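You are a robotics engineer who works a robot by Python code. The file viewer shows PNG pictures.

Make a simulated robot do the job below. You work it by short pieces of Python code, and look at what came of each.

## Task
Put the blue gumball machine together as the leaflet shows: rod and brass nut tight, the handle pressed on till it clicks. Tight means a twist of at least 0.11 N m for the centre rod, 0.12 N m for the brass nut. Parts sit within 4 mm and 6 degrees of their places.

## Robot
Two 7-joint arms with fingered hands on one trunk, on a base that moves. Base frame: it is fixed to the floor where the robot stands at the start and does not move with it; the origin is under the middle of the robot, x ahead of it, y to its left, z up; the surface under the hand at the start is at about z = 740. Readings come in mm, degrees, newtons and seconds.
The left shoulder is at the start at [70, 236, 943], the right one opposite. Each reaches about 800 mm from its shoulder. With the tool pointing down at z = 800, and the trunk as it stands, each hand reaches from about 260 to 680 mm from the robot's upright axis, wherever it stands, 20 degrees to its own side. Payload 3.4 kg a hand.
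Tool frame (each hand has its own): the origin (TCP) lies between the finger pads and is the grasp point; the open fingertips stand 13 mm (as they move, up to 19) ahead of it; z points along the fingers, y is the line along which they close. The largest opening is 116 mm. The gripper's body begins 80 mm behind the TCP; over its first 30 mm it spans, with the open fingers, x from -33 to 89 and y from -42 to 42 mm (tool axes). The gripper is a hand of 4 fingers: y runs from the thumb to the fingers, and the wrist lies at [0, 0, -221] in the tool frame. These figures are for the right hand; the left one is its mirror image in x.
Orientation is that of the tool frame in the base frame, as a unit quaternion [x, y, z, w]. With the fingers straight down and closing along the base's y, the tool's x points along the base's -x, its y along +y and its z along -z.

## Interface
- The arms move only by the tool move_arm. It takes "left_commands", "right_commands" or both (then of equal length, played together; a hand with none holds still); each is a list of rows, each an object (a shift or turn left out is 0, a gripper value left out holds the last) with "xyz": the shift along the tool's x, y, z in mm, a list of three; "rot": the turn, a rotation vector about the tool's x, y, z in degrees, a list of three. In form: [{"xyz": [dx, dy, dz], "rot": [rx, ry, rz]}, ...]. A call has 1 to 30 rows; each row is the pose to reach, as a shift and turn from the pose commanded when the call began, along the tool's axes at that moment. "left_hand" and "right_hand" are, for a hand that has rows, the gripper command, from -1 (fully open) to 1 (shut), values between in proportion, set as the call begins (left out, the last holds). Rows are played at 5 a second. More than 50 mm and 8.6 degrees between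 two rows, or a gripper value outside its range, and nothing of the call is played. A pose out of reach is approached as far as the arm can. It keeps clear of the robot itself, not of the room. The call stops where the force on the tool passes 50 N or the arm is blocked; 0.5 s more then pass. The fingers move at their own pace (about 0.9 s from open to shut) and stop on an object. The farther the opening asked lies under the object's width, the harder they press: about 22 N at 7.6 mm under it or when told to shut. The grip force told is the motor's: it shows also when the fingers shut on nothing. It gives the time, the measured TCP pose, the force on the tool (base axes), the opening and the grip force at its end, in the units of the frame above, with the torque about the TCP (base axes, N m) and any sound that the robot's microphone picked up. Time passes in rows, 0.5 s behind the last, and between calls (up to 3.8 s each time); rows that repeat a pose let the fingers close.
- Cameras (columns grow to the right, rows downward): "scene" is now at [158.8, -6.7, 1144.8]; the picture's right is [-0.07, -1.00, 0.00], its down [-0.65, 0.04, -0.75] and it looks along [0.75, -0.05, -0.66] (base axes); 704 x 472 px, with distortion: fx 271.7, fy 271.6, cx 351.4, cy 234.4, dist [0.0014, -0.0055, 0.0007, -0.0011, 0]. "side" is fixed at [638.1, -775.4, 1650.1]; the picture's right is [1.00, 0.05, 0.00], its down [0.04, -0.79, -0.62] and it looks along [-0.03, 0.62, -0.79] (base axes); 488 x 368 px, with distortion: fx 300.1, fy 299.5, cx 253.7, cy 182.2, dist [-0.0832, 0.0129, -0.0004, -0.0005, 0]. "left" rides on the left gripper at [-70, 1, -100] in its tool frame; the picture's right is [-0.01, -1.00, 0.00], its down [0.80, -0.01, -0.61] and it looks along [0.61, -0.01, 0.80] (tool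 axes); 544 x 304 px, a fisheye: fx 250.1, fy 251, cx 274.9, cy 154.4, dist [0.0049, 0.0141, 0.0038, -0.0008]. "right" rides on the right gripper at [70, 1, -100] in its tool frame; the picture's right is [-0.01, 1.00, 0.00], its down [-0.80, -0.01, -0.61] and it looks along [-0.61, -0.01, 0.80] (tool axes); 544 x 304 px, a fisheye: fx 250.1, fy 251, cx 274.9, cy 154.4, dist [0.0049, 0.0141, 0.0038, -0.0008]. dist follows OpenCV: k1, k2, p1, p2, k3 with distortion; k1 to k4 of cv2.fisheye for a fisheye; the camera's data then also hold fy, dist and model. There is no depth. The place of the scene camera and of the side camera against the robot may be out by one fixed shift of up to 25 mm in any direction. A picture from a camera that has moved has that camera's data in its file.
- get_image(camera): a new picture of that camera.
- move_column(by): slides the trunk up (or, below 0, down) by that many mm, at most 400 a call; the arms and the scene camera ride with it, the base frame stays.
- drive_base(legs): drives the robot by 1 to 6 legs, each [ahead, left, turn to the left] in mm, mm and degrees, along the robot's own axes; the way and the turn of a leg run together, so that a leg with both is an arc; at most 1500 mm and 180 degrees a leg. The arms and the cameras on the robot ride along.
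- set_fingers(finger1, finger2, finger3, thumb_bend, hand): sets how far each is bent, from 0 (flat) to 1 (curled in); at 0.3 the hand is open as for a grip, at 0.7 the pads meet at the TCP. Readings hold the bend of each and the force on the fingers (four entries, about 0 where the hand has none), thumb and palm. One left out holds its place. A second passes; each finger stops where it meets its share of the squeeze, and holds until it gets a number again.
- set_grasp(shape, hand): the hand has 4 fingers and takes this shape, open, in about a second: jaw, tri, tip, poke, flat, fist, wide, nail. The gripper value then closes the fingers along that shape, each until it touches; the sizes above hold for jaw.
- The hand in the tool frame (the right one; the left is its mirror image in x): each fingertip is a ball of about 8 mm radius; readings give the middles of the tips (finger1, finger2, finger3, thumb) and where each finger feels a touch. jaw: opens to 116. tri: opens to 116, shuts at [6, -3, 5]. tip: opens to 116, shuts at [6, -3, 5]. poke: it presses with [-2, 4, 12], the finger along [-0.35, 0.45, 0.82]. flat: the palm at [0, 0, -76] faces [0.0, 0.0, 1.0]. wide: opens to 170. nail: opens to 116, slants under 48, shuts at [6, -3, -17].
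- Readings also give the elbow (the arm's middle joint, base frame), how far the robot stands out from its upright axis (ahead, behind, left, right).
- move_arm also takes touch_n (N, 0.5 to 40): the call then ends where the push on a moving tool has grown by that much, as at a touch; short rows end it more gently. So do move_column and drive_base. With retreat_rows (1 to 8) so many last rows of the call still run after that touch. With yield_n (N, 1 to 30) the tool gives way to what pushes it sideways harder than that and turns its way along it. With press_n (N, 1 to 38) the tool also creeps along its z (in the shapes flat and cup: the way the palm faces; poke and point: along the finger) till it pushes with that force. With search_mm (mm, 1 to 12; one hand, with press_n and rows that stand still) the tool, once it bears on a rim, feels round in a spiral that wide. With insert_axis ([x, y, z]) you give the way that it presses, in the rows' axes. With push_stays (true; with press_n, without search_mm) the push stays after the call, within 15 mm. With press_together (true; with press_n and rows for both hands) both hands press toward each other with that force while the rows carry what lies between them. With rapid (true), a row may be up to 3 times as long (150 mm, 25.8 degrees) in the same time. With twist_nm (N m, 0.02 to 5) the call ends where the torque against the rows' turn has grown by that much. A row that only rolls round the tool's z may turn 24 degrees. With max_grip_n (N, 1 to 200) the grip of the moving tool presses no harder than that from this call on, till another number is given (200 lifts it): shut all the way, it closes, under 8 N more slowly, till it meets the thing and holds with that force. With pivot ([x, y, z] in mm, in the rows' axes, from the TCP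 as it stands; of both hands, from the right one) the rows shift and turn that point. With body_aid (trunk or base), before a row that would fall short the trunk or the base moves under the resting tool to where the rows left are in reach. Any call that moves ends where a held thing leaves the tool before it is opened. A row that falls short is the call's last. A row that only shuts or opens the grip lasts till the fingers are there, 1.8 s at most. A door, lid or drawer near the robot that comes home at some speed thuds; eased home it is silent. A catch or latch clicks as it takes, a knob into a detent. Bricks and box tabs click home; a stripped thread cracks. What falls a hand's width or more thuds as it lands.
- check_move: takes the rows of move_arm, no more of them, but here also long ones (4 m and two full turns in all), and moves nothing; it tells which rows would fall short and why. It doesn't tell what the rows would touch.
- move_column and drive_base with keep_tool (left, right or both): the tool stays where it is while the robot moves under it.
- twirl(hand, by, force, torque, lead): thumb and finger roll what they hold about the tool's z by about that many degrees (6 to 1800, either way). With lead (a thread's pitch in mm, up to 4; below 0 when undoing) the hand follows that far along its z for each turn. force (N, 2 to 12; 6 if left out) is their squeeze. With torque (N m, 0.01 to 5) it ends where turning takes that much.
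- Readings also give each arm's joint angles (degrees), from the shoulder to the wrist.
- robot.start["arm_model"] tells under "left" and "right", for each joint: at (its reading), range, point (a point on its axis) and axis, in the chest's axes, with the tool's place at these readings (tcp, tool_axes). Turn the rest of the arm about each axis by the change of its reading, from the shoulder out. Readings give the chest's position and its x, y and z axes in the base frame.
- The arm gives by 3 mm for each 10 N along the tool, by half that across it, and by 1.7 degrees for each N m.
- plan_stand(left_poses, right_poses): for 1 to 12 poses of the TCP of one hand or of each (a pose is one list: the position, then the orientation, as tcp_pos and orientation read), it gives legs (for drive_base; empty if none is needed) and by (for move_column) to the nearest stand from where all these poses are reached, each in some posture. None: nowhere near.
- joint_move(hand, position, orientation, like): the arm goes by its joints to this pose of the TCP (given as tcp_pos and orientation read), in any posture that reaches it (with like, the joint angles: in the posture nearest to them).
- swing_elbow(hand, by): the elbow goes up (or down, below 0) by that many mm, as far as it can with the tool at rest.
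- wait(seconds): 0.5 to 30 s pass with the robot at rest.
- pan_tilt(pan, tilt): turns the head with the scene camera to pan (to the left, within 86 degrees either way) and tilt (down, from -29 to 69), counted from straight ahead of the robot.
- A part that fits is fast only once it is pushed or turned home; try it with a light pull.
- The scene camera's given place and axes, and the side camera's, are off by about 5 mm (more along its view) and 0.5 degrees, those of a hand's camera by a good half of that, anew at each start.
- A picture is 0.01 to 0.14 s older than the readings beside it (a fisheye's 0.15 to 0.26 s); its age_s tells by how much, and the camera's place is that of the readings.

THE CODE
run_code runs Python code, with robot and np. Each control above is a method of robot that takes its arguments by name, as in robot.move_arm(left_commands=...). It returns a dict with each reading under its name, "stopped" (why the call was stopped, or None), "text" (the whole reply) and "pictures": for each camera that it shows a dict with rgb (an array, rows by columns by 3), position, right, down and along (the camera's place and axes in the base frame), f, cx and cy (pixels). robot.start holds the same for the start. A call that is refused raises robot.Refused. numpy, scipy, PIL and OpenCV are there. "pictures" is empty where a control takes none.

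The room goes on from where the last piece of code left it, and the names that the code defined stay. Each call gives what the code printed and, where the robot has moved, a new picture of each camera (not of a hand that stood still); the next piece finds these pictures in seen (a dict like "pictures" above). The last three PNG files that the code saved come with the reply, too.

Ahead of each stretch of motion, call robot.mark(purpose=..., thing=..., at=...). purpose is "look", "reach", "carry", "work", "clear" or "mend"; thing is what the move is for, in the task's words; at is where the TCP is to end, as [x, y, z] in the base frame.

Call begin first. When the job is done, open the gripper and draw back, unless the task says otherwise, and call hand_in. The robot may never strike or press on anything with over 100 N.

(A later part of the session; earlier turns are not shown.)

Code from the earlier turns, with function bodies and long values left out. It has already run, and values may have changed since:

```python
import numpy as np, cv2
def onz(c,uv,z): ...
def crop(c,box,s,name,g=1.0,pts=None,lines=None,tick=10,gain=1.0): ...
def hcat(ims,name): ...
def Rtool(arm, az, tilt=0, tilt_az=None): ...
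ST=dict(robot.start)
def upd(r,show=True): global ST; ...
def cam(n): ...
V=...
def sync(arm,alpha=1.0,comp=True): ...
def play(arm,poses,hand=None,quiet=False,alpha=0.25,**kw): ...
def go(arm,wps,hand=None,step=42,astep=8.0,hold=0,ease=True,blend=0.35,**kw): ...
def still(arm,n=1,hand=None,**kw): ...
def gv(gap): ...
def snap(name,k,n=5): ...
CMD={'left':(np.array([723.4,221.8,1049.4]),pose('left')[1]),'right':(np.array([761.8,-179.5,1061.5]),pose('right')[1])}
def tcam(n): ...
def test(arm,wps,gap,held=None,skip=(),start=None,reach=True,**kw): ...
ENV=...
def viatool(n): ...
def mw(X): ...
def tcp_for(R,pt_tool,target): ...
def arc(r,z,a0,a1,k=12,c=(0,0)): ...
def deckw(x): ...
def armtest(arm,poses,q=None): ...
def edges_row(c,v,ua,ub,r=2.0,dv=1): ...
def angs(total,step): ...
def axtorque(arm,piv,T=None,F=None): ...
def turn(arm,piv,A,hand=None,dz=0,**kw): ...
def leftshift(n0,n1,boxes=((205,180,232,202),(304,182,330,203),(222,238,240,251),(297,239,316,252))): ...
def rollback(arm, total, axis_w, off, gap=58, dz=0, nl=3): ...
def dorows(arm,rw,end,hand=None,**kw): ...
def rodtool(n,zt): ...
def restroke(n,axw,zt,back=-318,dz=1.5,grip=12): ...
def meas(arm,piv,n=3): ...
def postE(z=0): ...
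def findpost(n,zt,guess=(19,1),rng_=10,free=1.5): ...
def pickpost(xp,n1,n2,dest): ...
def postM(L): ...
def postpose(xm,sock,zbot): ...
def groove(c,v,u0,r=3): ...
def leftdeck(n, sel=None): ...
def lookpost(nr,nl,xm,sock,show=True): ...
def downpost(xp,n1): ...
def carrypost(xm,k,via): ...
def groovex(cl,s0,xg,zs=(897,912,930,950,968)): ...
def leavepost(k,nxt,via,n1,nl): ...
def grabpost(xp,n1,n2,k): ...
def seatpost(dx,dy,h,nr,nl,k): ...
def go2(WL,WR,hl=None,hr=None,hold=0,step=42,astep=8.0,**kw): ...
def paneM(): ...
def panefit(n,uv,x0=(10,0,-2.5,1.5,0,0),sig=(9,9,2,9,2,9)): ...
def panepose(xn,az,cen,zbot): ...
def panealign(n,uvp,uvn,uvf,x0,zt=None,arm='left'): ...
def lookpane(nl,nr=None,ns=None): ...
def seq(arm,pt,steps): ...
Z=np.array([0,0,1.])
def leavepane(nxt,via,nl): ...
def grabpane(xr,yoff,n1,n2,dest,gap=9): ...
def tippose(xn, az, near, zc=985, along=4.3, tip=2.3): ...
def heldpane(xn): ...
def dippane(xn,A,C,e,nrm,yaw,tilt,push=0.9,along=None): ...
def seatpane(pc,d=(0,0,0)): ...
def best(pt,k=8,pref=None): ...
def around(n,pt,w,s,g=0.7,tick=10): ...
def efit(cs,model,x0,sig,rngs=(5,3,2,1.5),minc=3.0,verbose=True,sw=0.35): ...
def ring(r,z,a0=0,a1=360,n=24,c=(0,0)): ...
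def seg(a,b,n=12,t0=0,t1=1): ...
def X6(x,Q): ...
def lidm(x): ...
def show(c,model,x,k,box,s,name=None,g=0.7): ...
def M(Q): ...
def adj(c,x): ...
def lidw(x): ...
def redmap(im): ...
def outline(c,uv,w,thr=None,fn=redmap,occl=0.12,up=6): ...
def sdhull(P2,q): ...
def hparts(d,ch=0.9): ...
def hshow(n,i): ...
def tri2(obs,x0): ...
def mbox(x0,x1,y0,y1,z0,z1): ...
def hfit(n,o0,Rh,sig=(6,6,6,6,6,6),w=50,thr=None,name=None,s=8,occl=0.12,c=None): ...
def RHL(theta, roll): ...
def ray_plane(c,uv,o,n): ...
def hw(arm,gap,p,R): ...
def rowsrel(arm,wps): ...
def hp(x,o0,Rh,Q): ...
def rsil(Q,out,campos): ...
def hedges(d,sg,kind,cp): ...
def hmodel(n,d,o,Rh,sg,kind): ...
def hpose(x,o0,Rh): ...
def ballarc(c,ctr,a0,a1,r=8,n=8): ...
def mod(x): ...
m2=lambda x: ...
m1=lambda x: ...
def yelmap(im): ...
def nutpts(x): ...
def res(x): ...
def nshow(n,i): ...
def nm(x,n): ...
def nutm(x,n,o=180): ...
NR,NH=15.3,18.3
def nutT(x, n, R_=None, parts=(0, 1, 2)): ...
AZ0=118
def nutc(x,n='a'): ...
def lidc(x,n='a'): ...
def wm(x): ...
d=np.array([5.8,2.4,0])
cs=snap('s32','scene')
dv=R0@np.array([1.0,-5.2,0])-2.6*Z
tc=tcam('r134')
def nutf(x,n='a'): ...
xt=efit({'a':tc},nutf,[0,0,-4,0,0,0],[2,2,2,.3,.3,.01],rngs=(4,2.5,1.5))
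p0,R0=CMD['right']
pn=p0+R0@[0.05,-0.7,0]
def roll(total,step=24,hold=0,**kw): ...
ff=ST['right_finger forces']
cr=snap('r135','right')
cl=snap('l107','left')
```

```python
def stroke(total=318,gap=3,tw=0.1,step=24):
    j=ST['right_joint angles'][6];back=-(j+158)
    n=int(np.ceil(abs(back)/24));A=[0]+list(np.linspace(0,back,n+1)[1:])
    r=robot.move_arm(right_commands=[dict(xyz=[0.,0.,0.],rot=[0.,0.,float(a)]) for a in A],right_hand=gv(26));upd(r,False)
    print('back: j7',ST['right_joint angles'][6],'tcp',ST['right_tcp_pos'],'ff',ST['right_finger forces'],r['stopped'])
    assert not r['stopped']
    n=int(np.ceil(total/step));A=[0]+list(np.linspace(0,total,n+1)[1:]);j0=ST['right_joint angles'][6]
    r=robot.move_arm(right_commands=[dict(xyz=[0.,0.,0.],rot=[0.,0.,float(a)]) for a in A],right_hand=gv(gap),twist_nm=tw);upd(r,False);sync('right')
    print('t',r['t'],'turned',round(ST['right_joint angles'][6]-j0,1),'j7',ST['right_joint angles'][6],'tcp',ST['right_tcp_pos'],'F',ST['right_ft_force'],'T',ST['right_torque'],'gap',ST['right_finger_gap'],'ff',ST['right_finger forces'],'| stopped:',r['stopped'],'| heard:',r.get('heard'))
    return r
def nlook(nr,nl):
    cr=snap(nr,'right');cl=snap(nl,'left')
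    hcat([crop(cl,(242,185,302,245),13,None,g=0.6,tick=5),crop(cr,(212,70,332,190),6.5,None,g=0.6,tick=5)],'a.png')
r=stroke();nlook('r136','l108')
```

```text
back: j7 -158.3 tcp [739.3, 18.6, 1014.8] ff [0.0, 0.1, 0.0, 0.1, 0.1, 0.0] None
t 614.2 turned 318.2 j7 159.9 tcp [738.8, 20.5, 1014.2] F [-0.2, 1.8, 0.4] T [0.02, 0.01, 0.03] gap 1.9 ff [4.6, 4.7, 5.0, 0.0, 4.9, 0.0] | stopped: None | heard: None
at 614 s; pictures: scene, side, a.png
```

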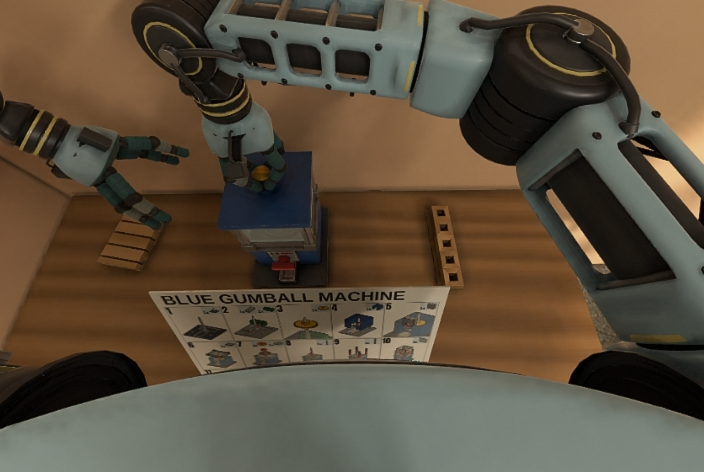

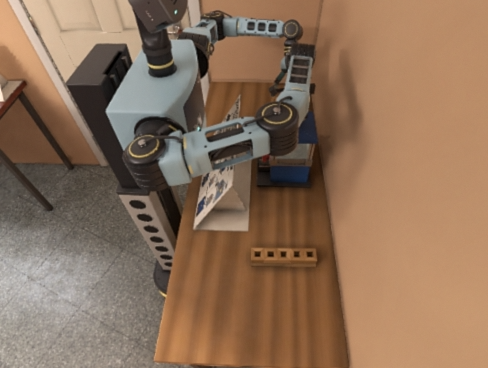

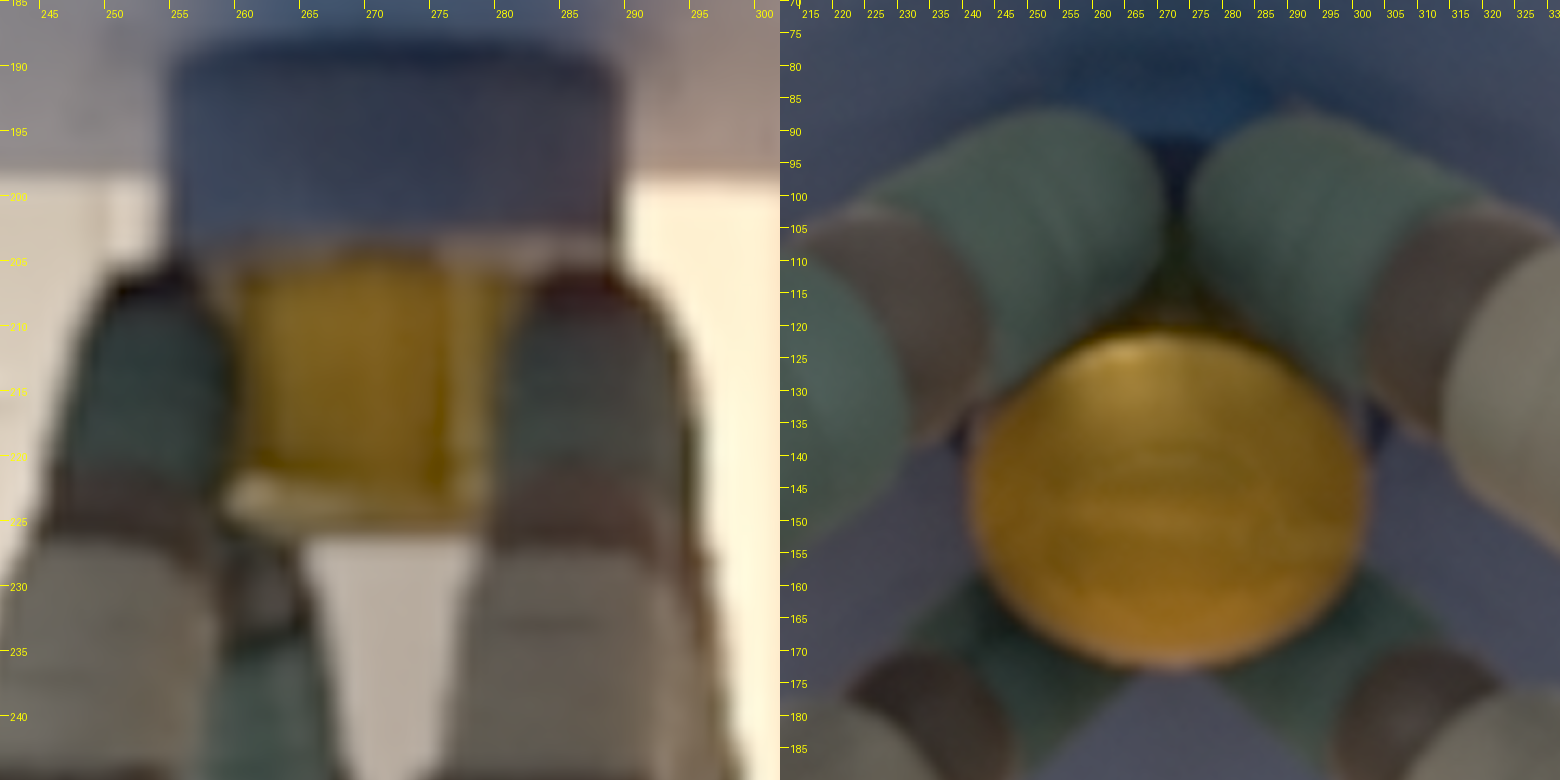

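```python
r=stroke();nlook('r137','l109')
```

```text
back: j7 -158.4 tcp [739.3, 18.6, 1014.3] ff [0.0, 0.0, 0.0, 0.0, 0.0, 0.1] None
t 622.8 turned 318.3 j7 159.9 tcp [739.2, 19.4, 1015.4] F [-0.3, -0.2, 0.7] T [-0.02, 0.01, 0.03] gap 3.1 ff [6.4, 5.3, 6.4, 0.0, 5.2, 0.1] | stopped: None | heard: None
at 623 s; pictures: scene, side, a.png
```

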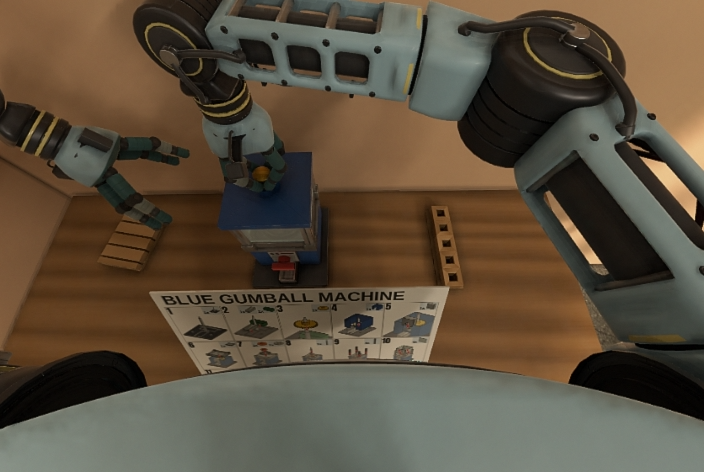

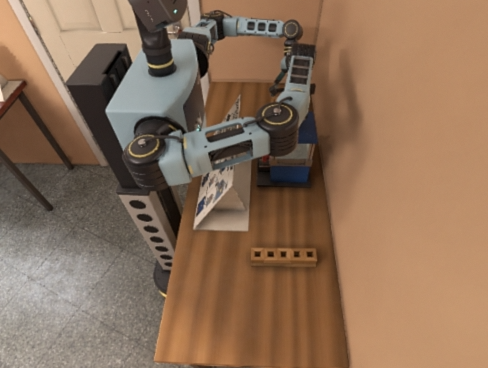

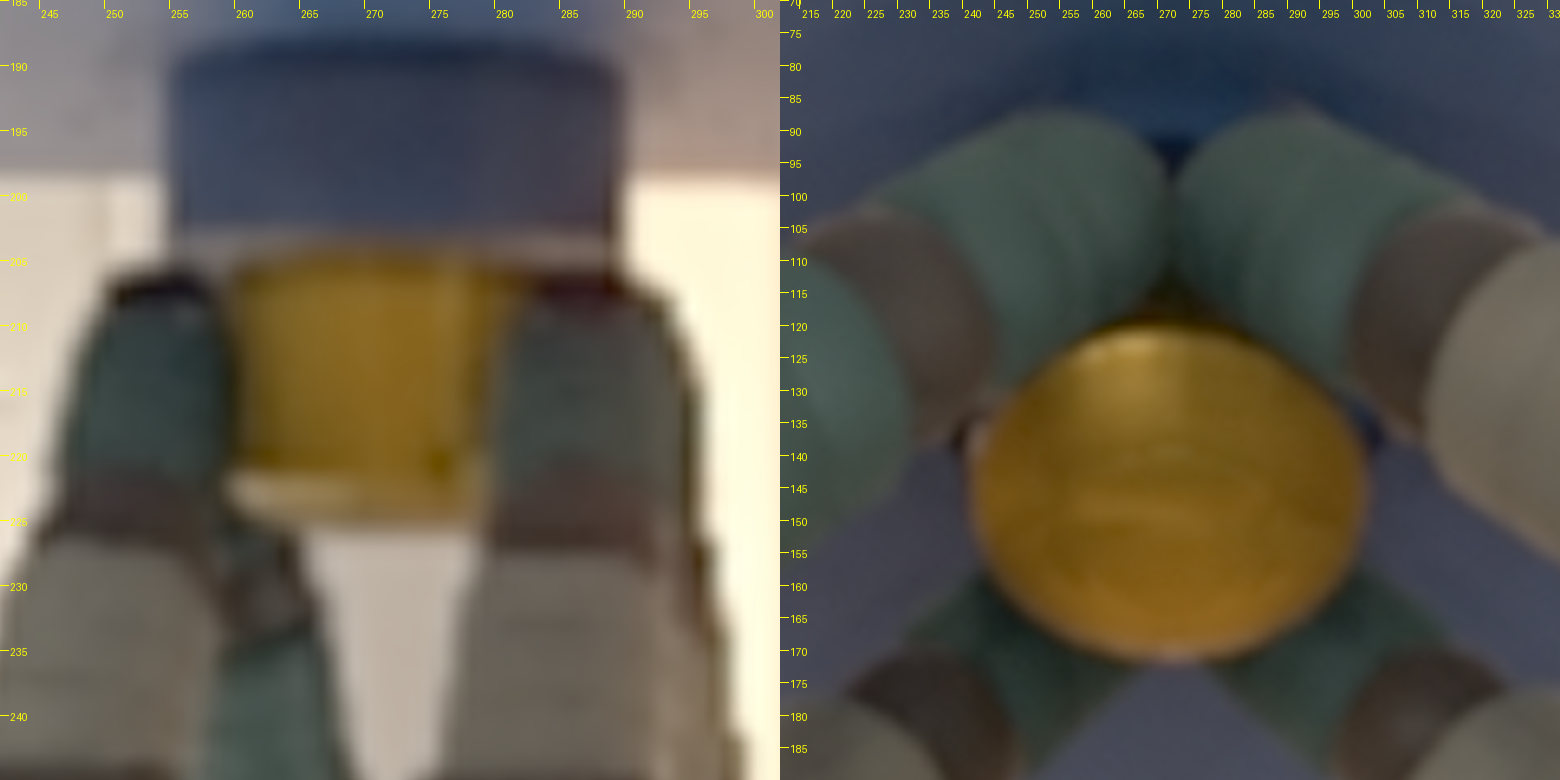

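```python
def vedge(n,u0,u1,v0,v1):
    im=cam(n)['rgb'].astype(float)[v0:v1,u0:u1].mean(1);g=np.linalg.norm(np.diff(im,axis=0),axis=1);j=g.argmax()
    w=g[max(j-2,0):j+3];return v0+0.5+(w*np.arange(max(j-2,0),max(j-2,0)+len(w))).sum()/w.sum()
for n in('l107','l108','l109'):
    print(n,round(vedge(n,268,275,222,232),2),round(vedge(n,296,302,194,203),2),round(vedge(n,268,275,222,232)-vedge(n,296,302,194,203),2))
hcat([crop(cam(n),(255,198,290,232),16,None,g=0.5,tick=5) for n in('l107','l108','l109')],'a.png')
```

```text
l107 227.52 198.93 28.59
l108 226.57 199.12 27.45
l109 226.12 198.96 27.16
at 623 s; pictures: a.png
```

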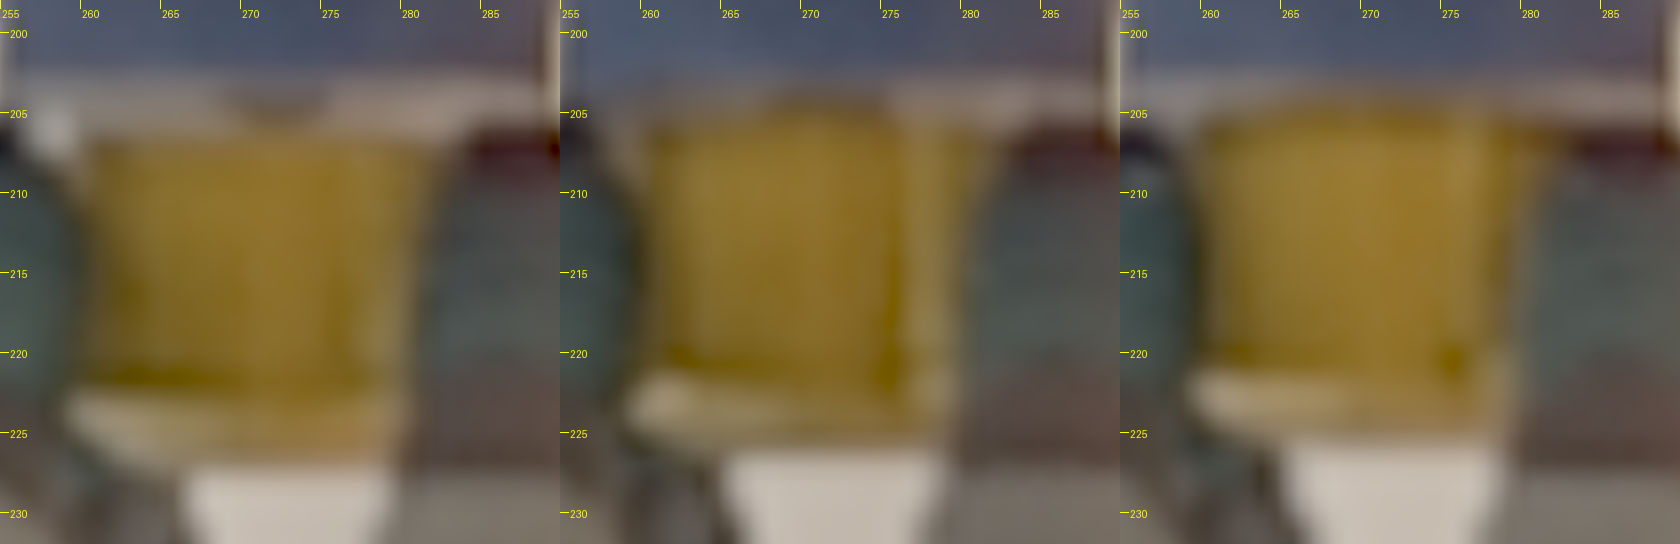

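```python
r=stroke(gap=2,step=16,tw=0.1);nlook('r138','l110')
n='l110';print(round(vedge(n,268,275,221,232),2),round(vedge(n,296,302,194,203),2))
```

```text
back: j7 -157.9 tcp [738.2, 18.5, 1014.4] ff [0.0, 0.1, 0.1, 0.0, 0.0, 0.0] None
t 632.4 turned 318.1 j7 160.2 tcp [737.3, 19.5, 1013.7] F [-3.4, -1.5, 0.3] T [-0.02, 0.02, 0.0] gap 1.7 ff [27.0, 16.5, 15.8, 0.0, 15.6, 0.0] | stopped: None | heard: None
225.23 198.91
at 632 s; pictures: scene, side, a.png
```

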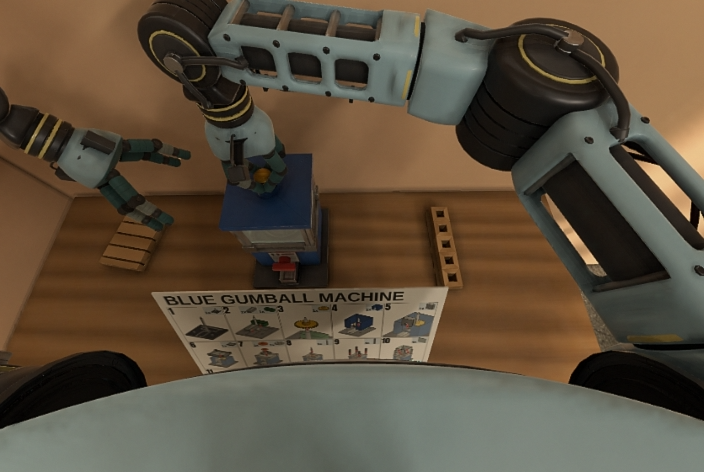

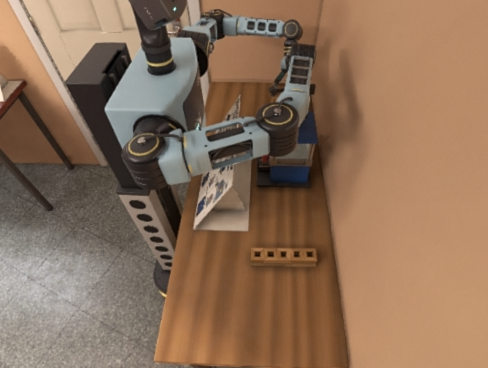

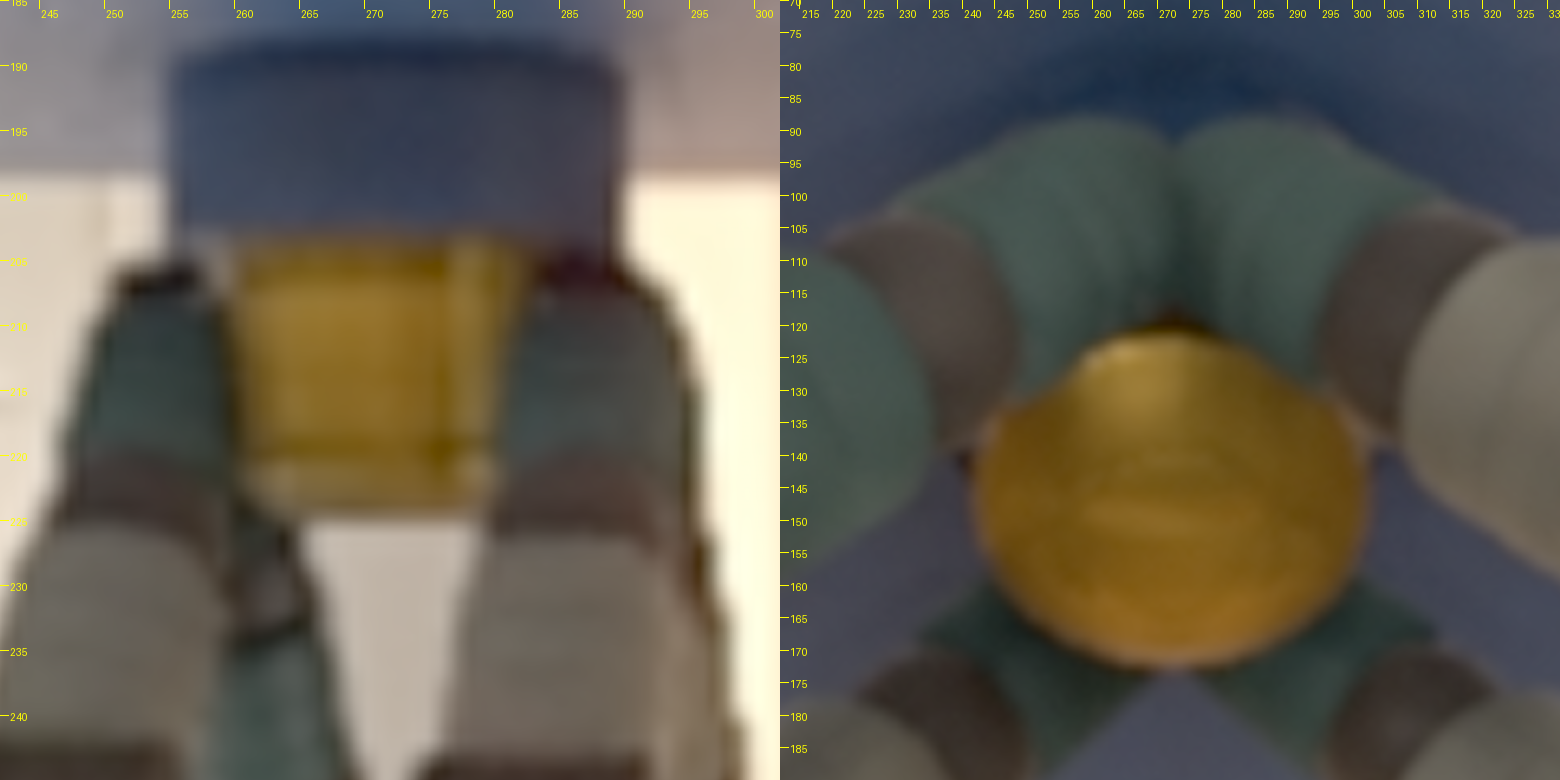

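```python
r=stroke(total=232,gap=2,step=8,tw=0.08);nlook('r139','l111')
n='l111';print(round(vedge(n,268,275,221,232),2),round(vedge(n,296,302,194,203),2), ST['chest position'],ST['robot x, y, heading'])
```

```text
back: j7 -158.4 tcp [738.5, 19.1, 1015.3] ff [0.2, 0.1, 0.0, 0.0, 0.1, 0.0] None
t 643.8 turned 232.4 j7 74.0 tcp [738.8, 19.0, 1014.2] F [-0.8, 2.0, 0.4] T [0.04, 0.01, 0.04] gap 2.9 ff [19.6, 15.1, 19.3, 0.1, 13.2, 0.1] | stopped: None | heard: None
225.12 199.2 [341.0, -134.4, 1208.0] [337.4, -133.9, 0.2]
at 644 s; pictures: scene, right, side, a.png
```

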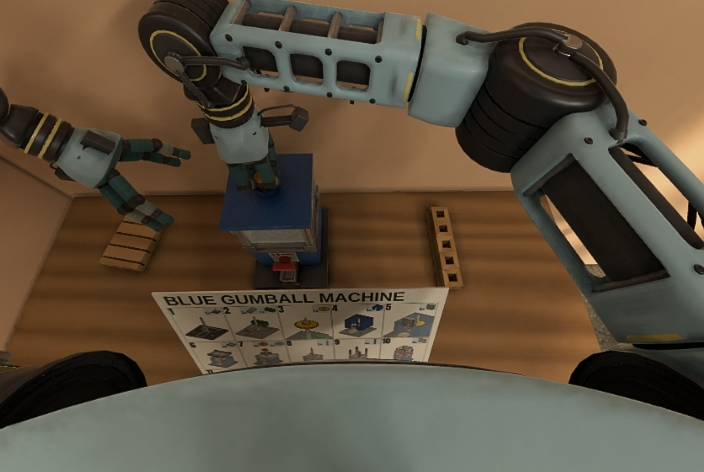

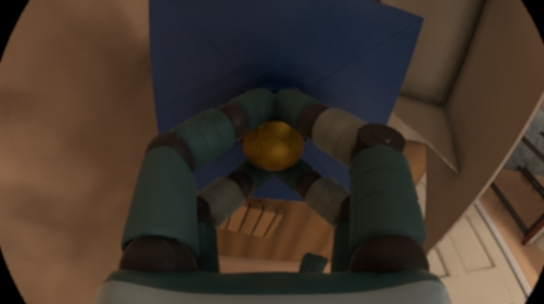

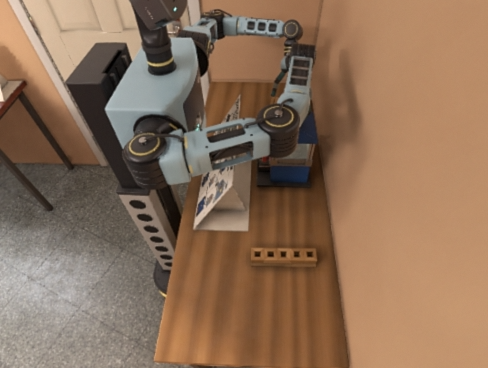

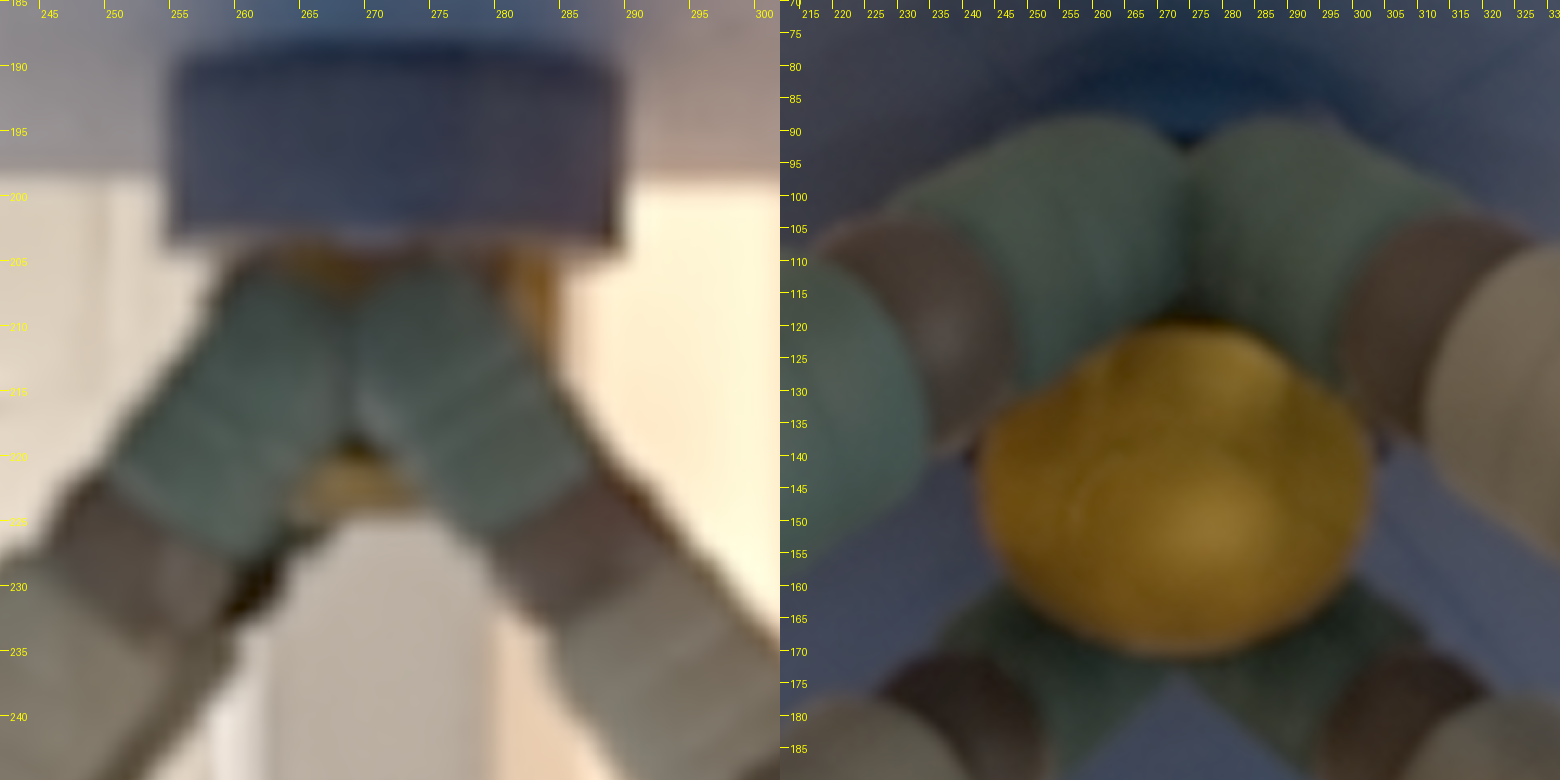

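```python
r=roll(88,5,twist_nm=0.09);sync('right');nlook('r140','l112')
n='l112';print(round(vedge(n,268,275,221,232),2),round(vedge(n,296,302,194,203),2))
```

```text
t 646.8 turned 50.5 j7 124.5 tcp [738.6, 19.3, 1014.1] F [-1.1, -1.1, -0.3] T [-0.01, -0.07, 0.06] gap 2.6 ff [26.1, 14.5, 24.8, 0.0, 15.7, 0.0] | stopped: stopped in row 12 (right hand): the torque grew by the amount asked; the commanded pose is now the measured one | heard: None
227.09 198.89
at 647 s; pictures: scene, right, side, a.png
```

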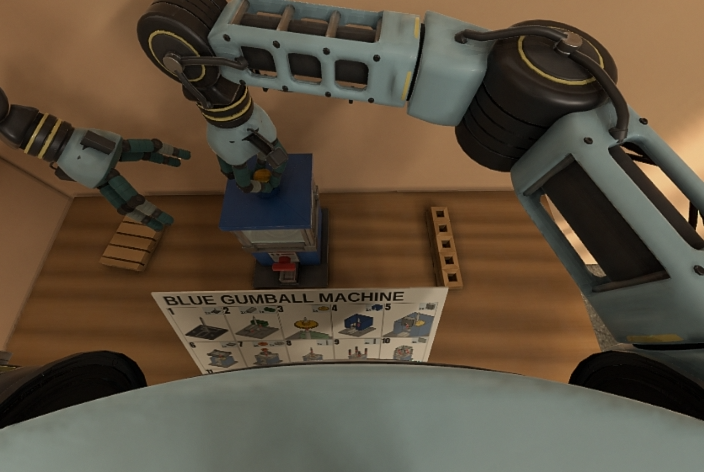

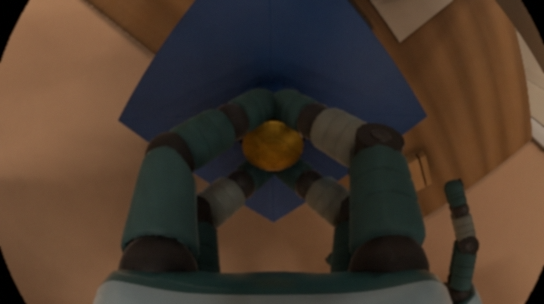

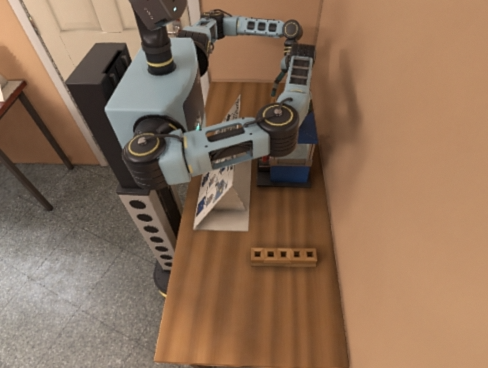

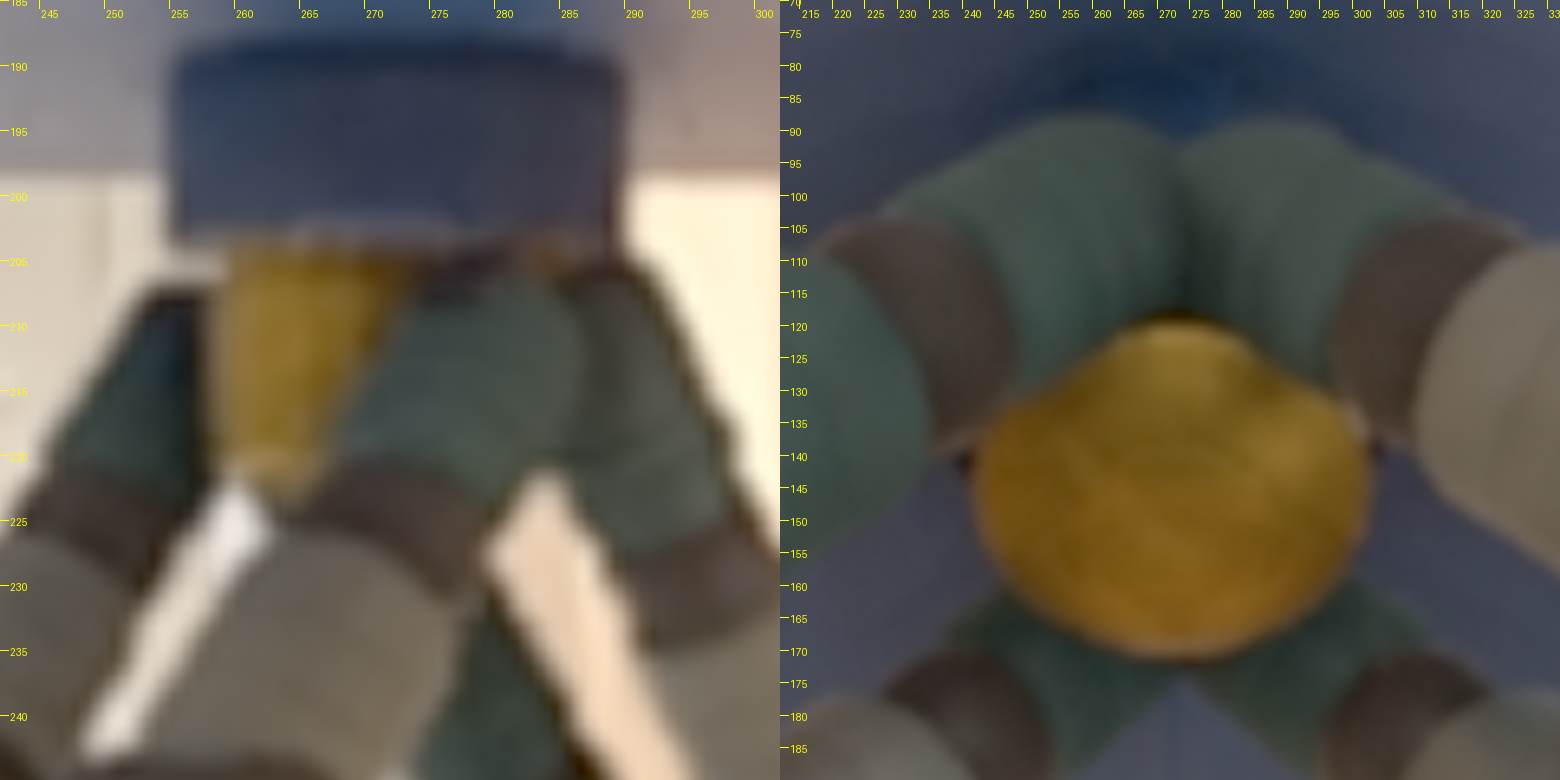

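```python
r=roll(10,2,hold=2,twist_nm=0.16)
print([ (k,r[k]) for k in r if 'mean' in k])
```

```text
t 649.5 turned 10.3 j7 134.8 tcp [738.4, 19.3, 1013.9] F [0.7, -0.3, -0.5] T [-0.02, -0.06, 0.22] gap 2.6 ff [29.3, 15.0, 29.0, 0.0, 15.9, 0.0] | stopped: None | heard: None
[('left_mean force', [0.28, -0.2, 0.5]), ('right_mean force', [1.71, -0.73, -0.12])]
at 650 s; pictures: scene, right, side
```

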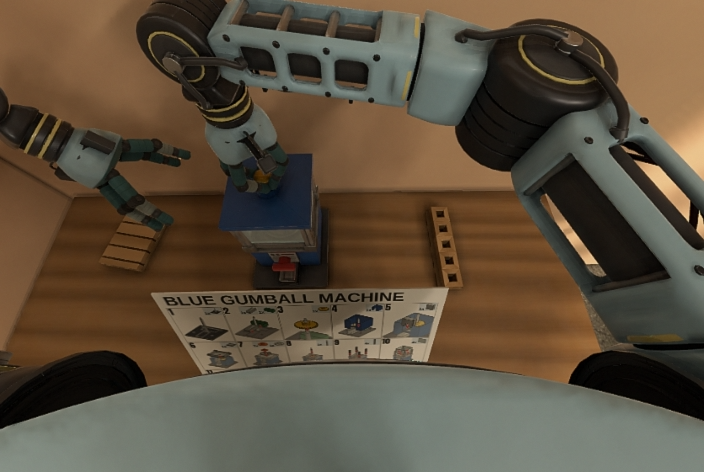

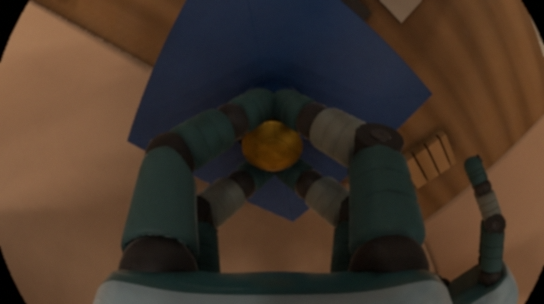

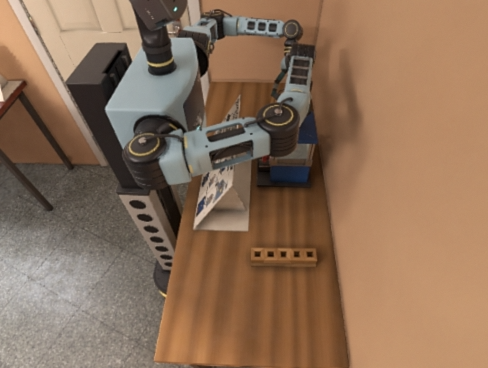

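```python
sync('right');sync('left');p0,R0=CMD['right']
robot.mark(purpose="clear", thing="brass nut", at=[700.0,-215.0,1060.0])
still('right',1,hand=gv(40),quiet=True)
print(ST['right_finger forces'],ST['right_finger_gap'],ST['right_torque'])
assert max(ST['right_finger forces'])<1
go('right',[(p0+[0,0,38],R0)],step=19,ease=False,quiet=True)
ENV.pop('lefthand');ENV['nut']=M(np.concatenate([ring(15.5,z) for z in(1000,1008,1017)]))
pL,RLc=CMD['left']
WR=[(p0+[-8,-50,62],R0),(np.array([700,-215,1060.]),Rtool('right',-95,tilt=18))]
WL=[(pL+[-10,35,15],RLc),(pL+[-20,75,35],RLc)]
test('right',WR,116);test('left',WL,116)
go2(WL,WR,hr=-1.0,hold=3)
cr=snap('r141','right');cl=snap('l113','left');cs=snap('s33','scene');cd=snap('d5','side')
hcat([crop(cl,(182,10,362,230),4.5,None,g=0.6),crop(cr,(182,40,362,260),4.5,None,g=0.6)],'a.png')
hcat([crop(cs,(205,140,345,300),6,None,g=0.7),crop(cd,(245,95,335,195),9.6,None,g=0.8)],'b.png')
```

```text
> left_mean force: [-0.06, -0.26, 0.08]
  > right_mean force: [0.72, -0.12, -0.86]
  > right joints allow a turn about the tool's z of: [40.0, -300.0]
[0.1, 0.0, 0.1, 0.0, 0.0, 0.1] 40.0 [0.01, -0.03, -0.04]
  > right joints allow a turn about the tool's z of: [40.0, -300.0]
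clearance 21 rows {}
shoulder-wrist 305 503
every row is in reach
right 
clearance 9 rows {}
shoulder-wrist 392 418
every row is in reach
left 
left t 655.3 tcp [ 713.5  263.1 1024. ] err [-0.8  0.1 -1. ] rot [-0.1 -0.1  0. ] F [0.4, 0.0, -1.0] T [-0.05, -0.01, 0.0] gap 115.9 grip 0.1 ff [0.0, 0.1, 0.0, 0.1, 0.0, 0.1]
    j [-16, 73, 29, 100, 111, -101, -169] elbow [411, 365, 1133] chest z 1207.0 tips [[-18.8, 65.8, 5.6], [19.3, 66.5, 5.0], [19.0, -66.0, 4.3], [-18.4, -67.0, 5.0]]
right t 655.3 tcp [ 700.3 -216.4 1059.7] err [ 0.3 -1.4 -0.3] rot [ 0.1 -0.3 -0.2] F [0.9, -0.2, -0.6] T [0.01, 0.01, -0.03] gap 114.9 grip 0.1 ff [0.0, 0.0, 0.0, 0.1, 0.0, 0.0]
    j [84, 51, -71, 129, -82, 85, 83] elbow [602, -568, 1197] chest z 1207.0 tips [[18.9, 65.0, 5.2], [-19.3, 65.3, 4.2], [-18.8, -65.9, 5.1], [18.7, -66.3, 5.6]]
  > left_mean force: [0.0, -0.03, -0.19]
  > right_mean force: [-0.3, -0.05, -0.37]
  > left joints allow a turn about the tool's z of: [0.0, -340.0]
  > right joints allow a turn about the tool's z of: [90.0, -250.0]
at 655 s; pictures: scene, right, left, side, a.png, b.png
```

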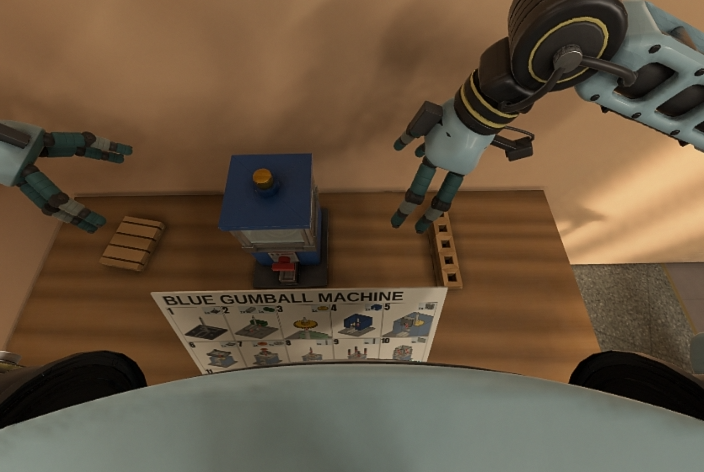

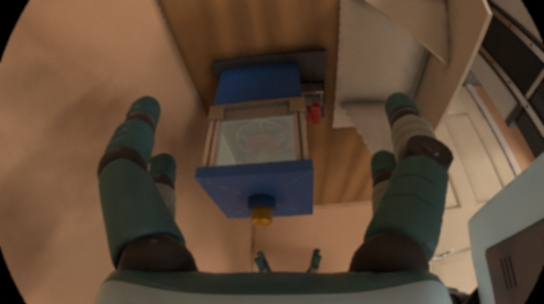

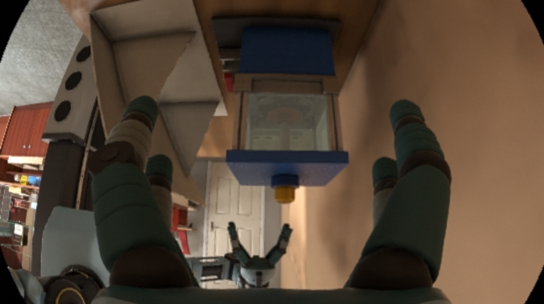

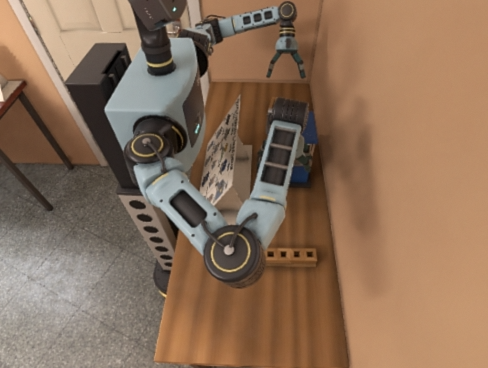

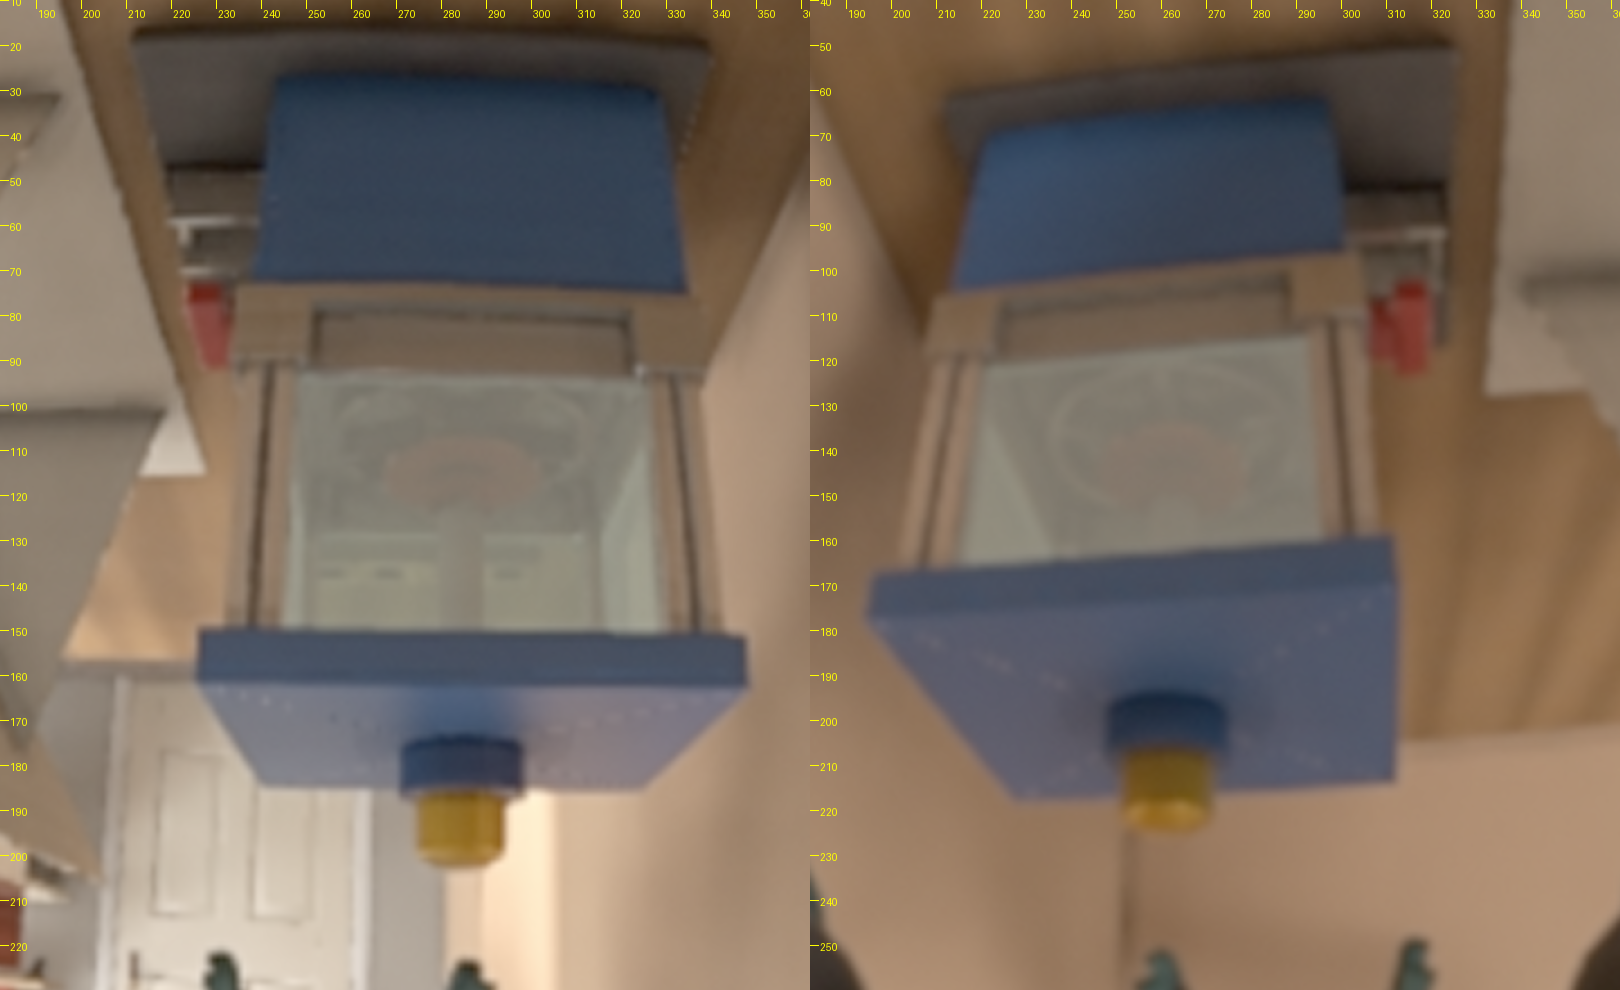

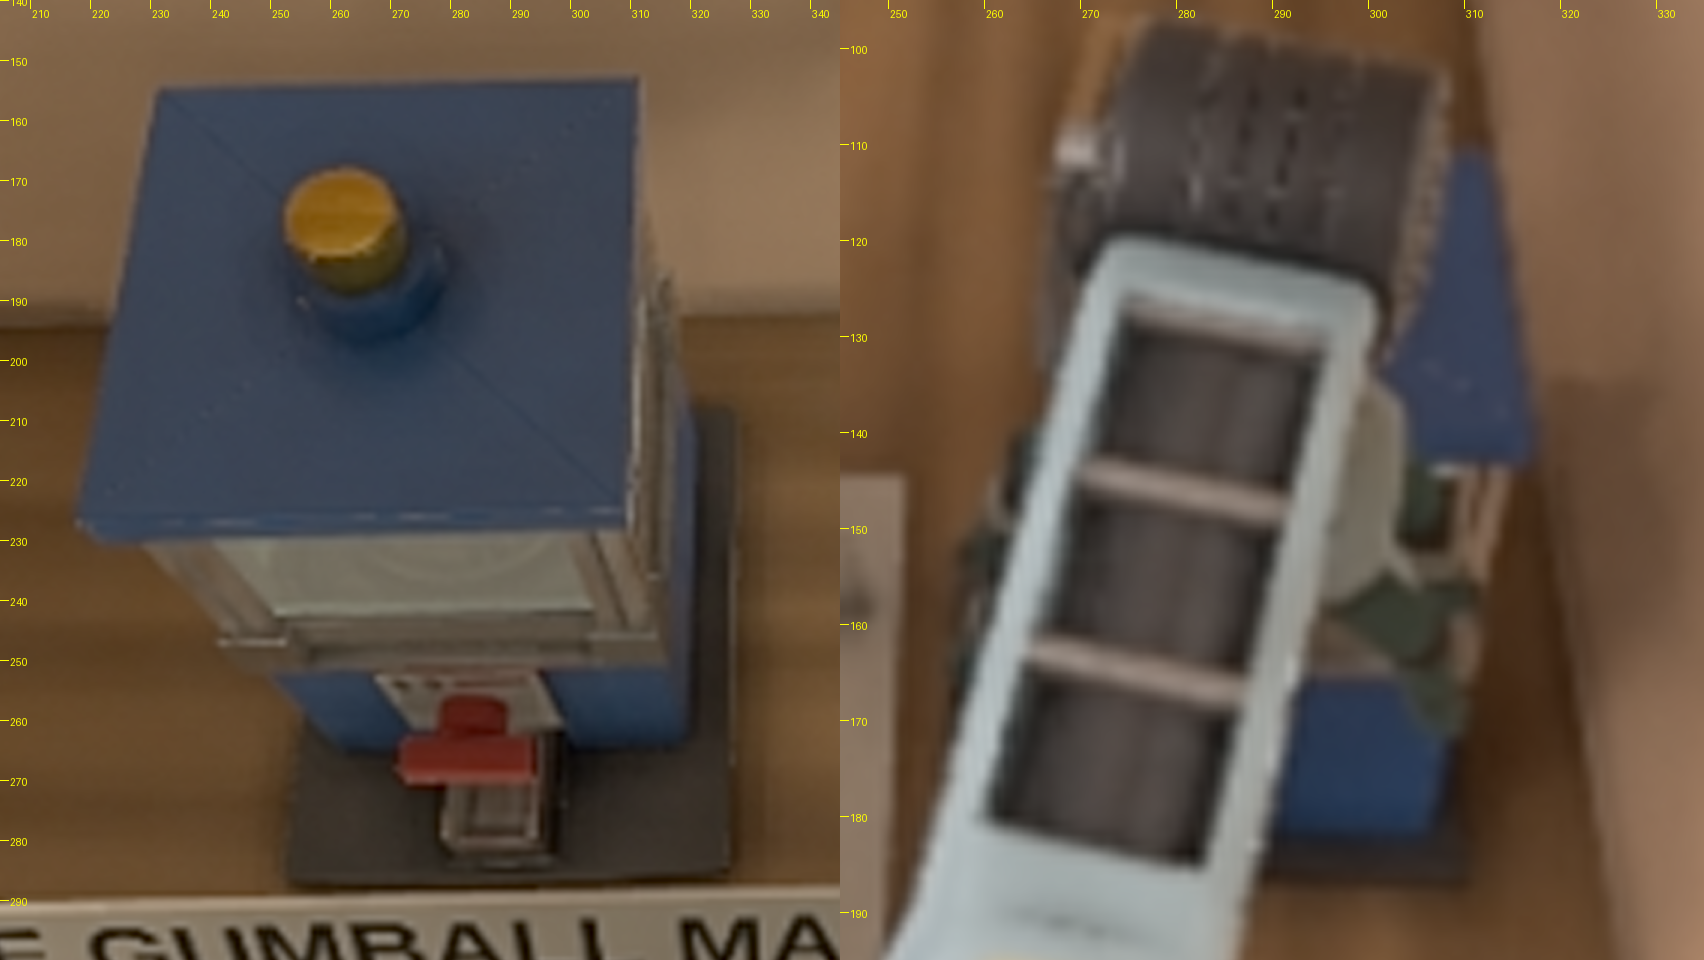

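```python
hcat([crop(V['d'],(140,60,360,368),3,None,g=0.8),crop(V['d5'],(140,60,360,368),3,None,g=0.8)],'a.png')
cl=viatool('l113');cr=viatool('r141');cs=cam('s33')
def lw(x):
    a=75.1;d=-16.5
    return [('s',X6(x,Q)) for Q in(seg((-a,a,d),(a,a,d),14,.05,.95),seg((a,a,d),(a,-a,d),14,.05,.95),seg((-a,a,-32),(-a,-a,-32),14,.2,.9))]
x=efit({'s':cs},lw,[738,18.6,997.3,0,0,1.7],[4,4,.3,.2,.2,4],rngs=(3,2,1.5))
print(onz(cs,np.array([(254,287.3),(326,285.8)]),738.5).round(1))
```

```text
Traceback (most recent call last):
  File "code282", line 1, in <module>
    hcat([crop(V['d'],(140,60,360,368),3,None,g=0.8),crop(V['d5'],(140,60,360,368),3,None,g=0.8)],'a.png')
          ~~~~^^^^^^^^^^^^^^^^^^^^^^^^^^^^^^^^^^^^^^
ValueError: could not convert string to float: 'side'
at 655 s; pictures: none, as the robot has not moved
```

```python
hcat([crop(cam('d'),(140,60,360,368),3,None,g=0.8),crop(cam('d5'),(140,60,360,368),3,None,g=0.8)],'a.png')
cs=cam('s33')
def lw(x):
    a=75.1;d=-16.5
    return [('s',X6(x,Q)) for Q in(seg((-a,a,d),(a,a,d),14,.05,.95),seg((a,a,d),(a,-a,d),14,.05,.95),seg((-a,a,-32),(-a,-a,-32),14,.2,.9))]
x=efit({'s':cs},lw,[738,18.6,997.3,0,0,1.7],[4,4,.3,.2,.2,4],rngs=(3,2,1.5))
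q=onz(cs,np.array([(254,287.3),(326,285.8)]),738.5);print(q.round(1),np.degrees(np.arctan2(q[1,0]-q[0,0],q[0,1]-q[1,1])))
```

```text
fit [738.25  18.33 997.23   0.06   0.09   2.04]
  n [14, 14, 14] mean [0.0, -0.05, 0.01] sd [0.14, 0.07, 0.06]
  +- [0.23 0.31 0.3  0.19 0.15 0.18]
[[615.9 102.4 738.5]
 [620.4 -69.8 738.5]] 1.4836662174277535
at 655 s; pictures: a.png
```

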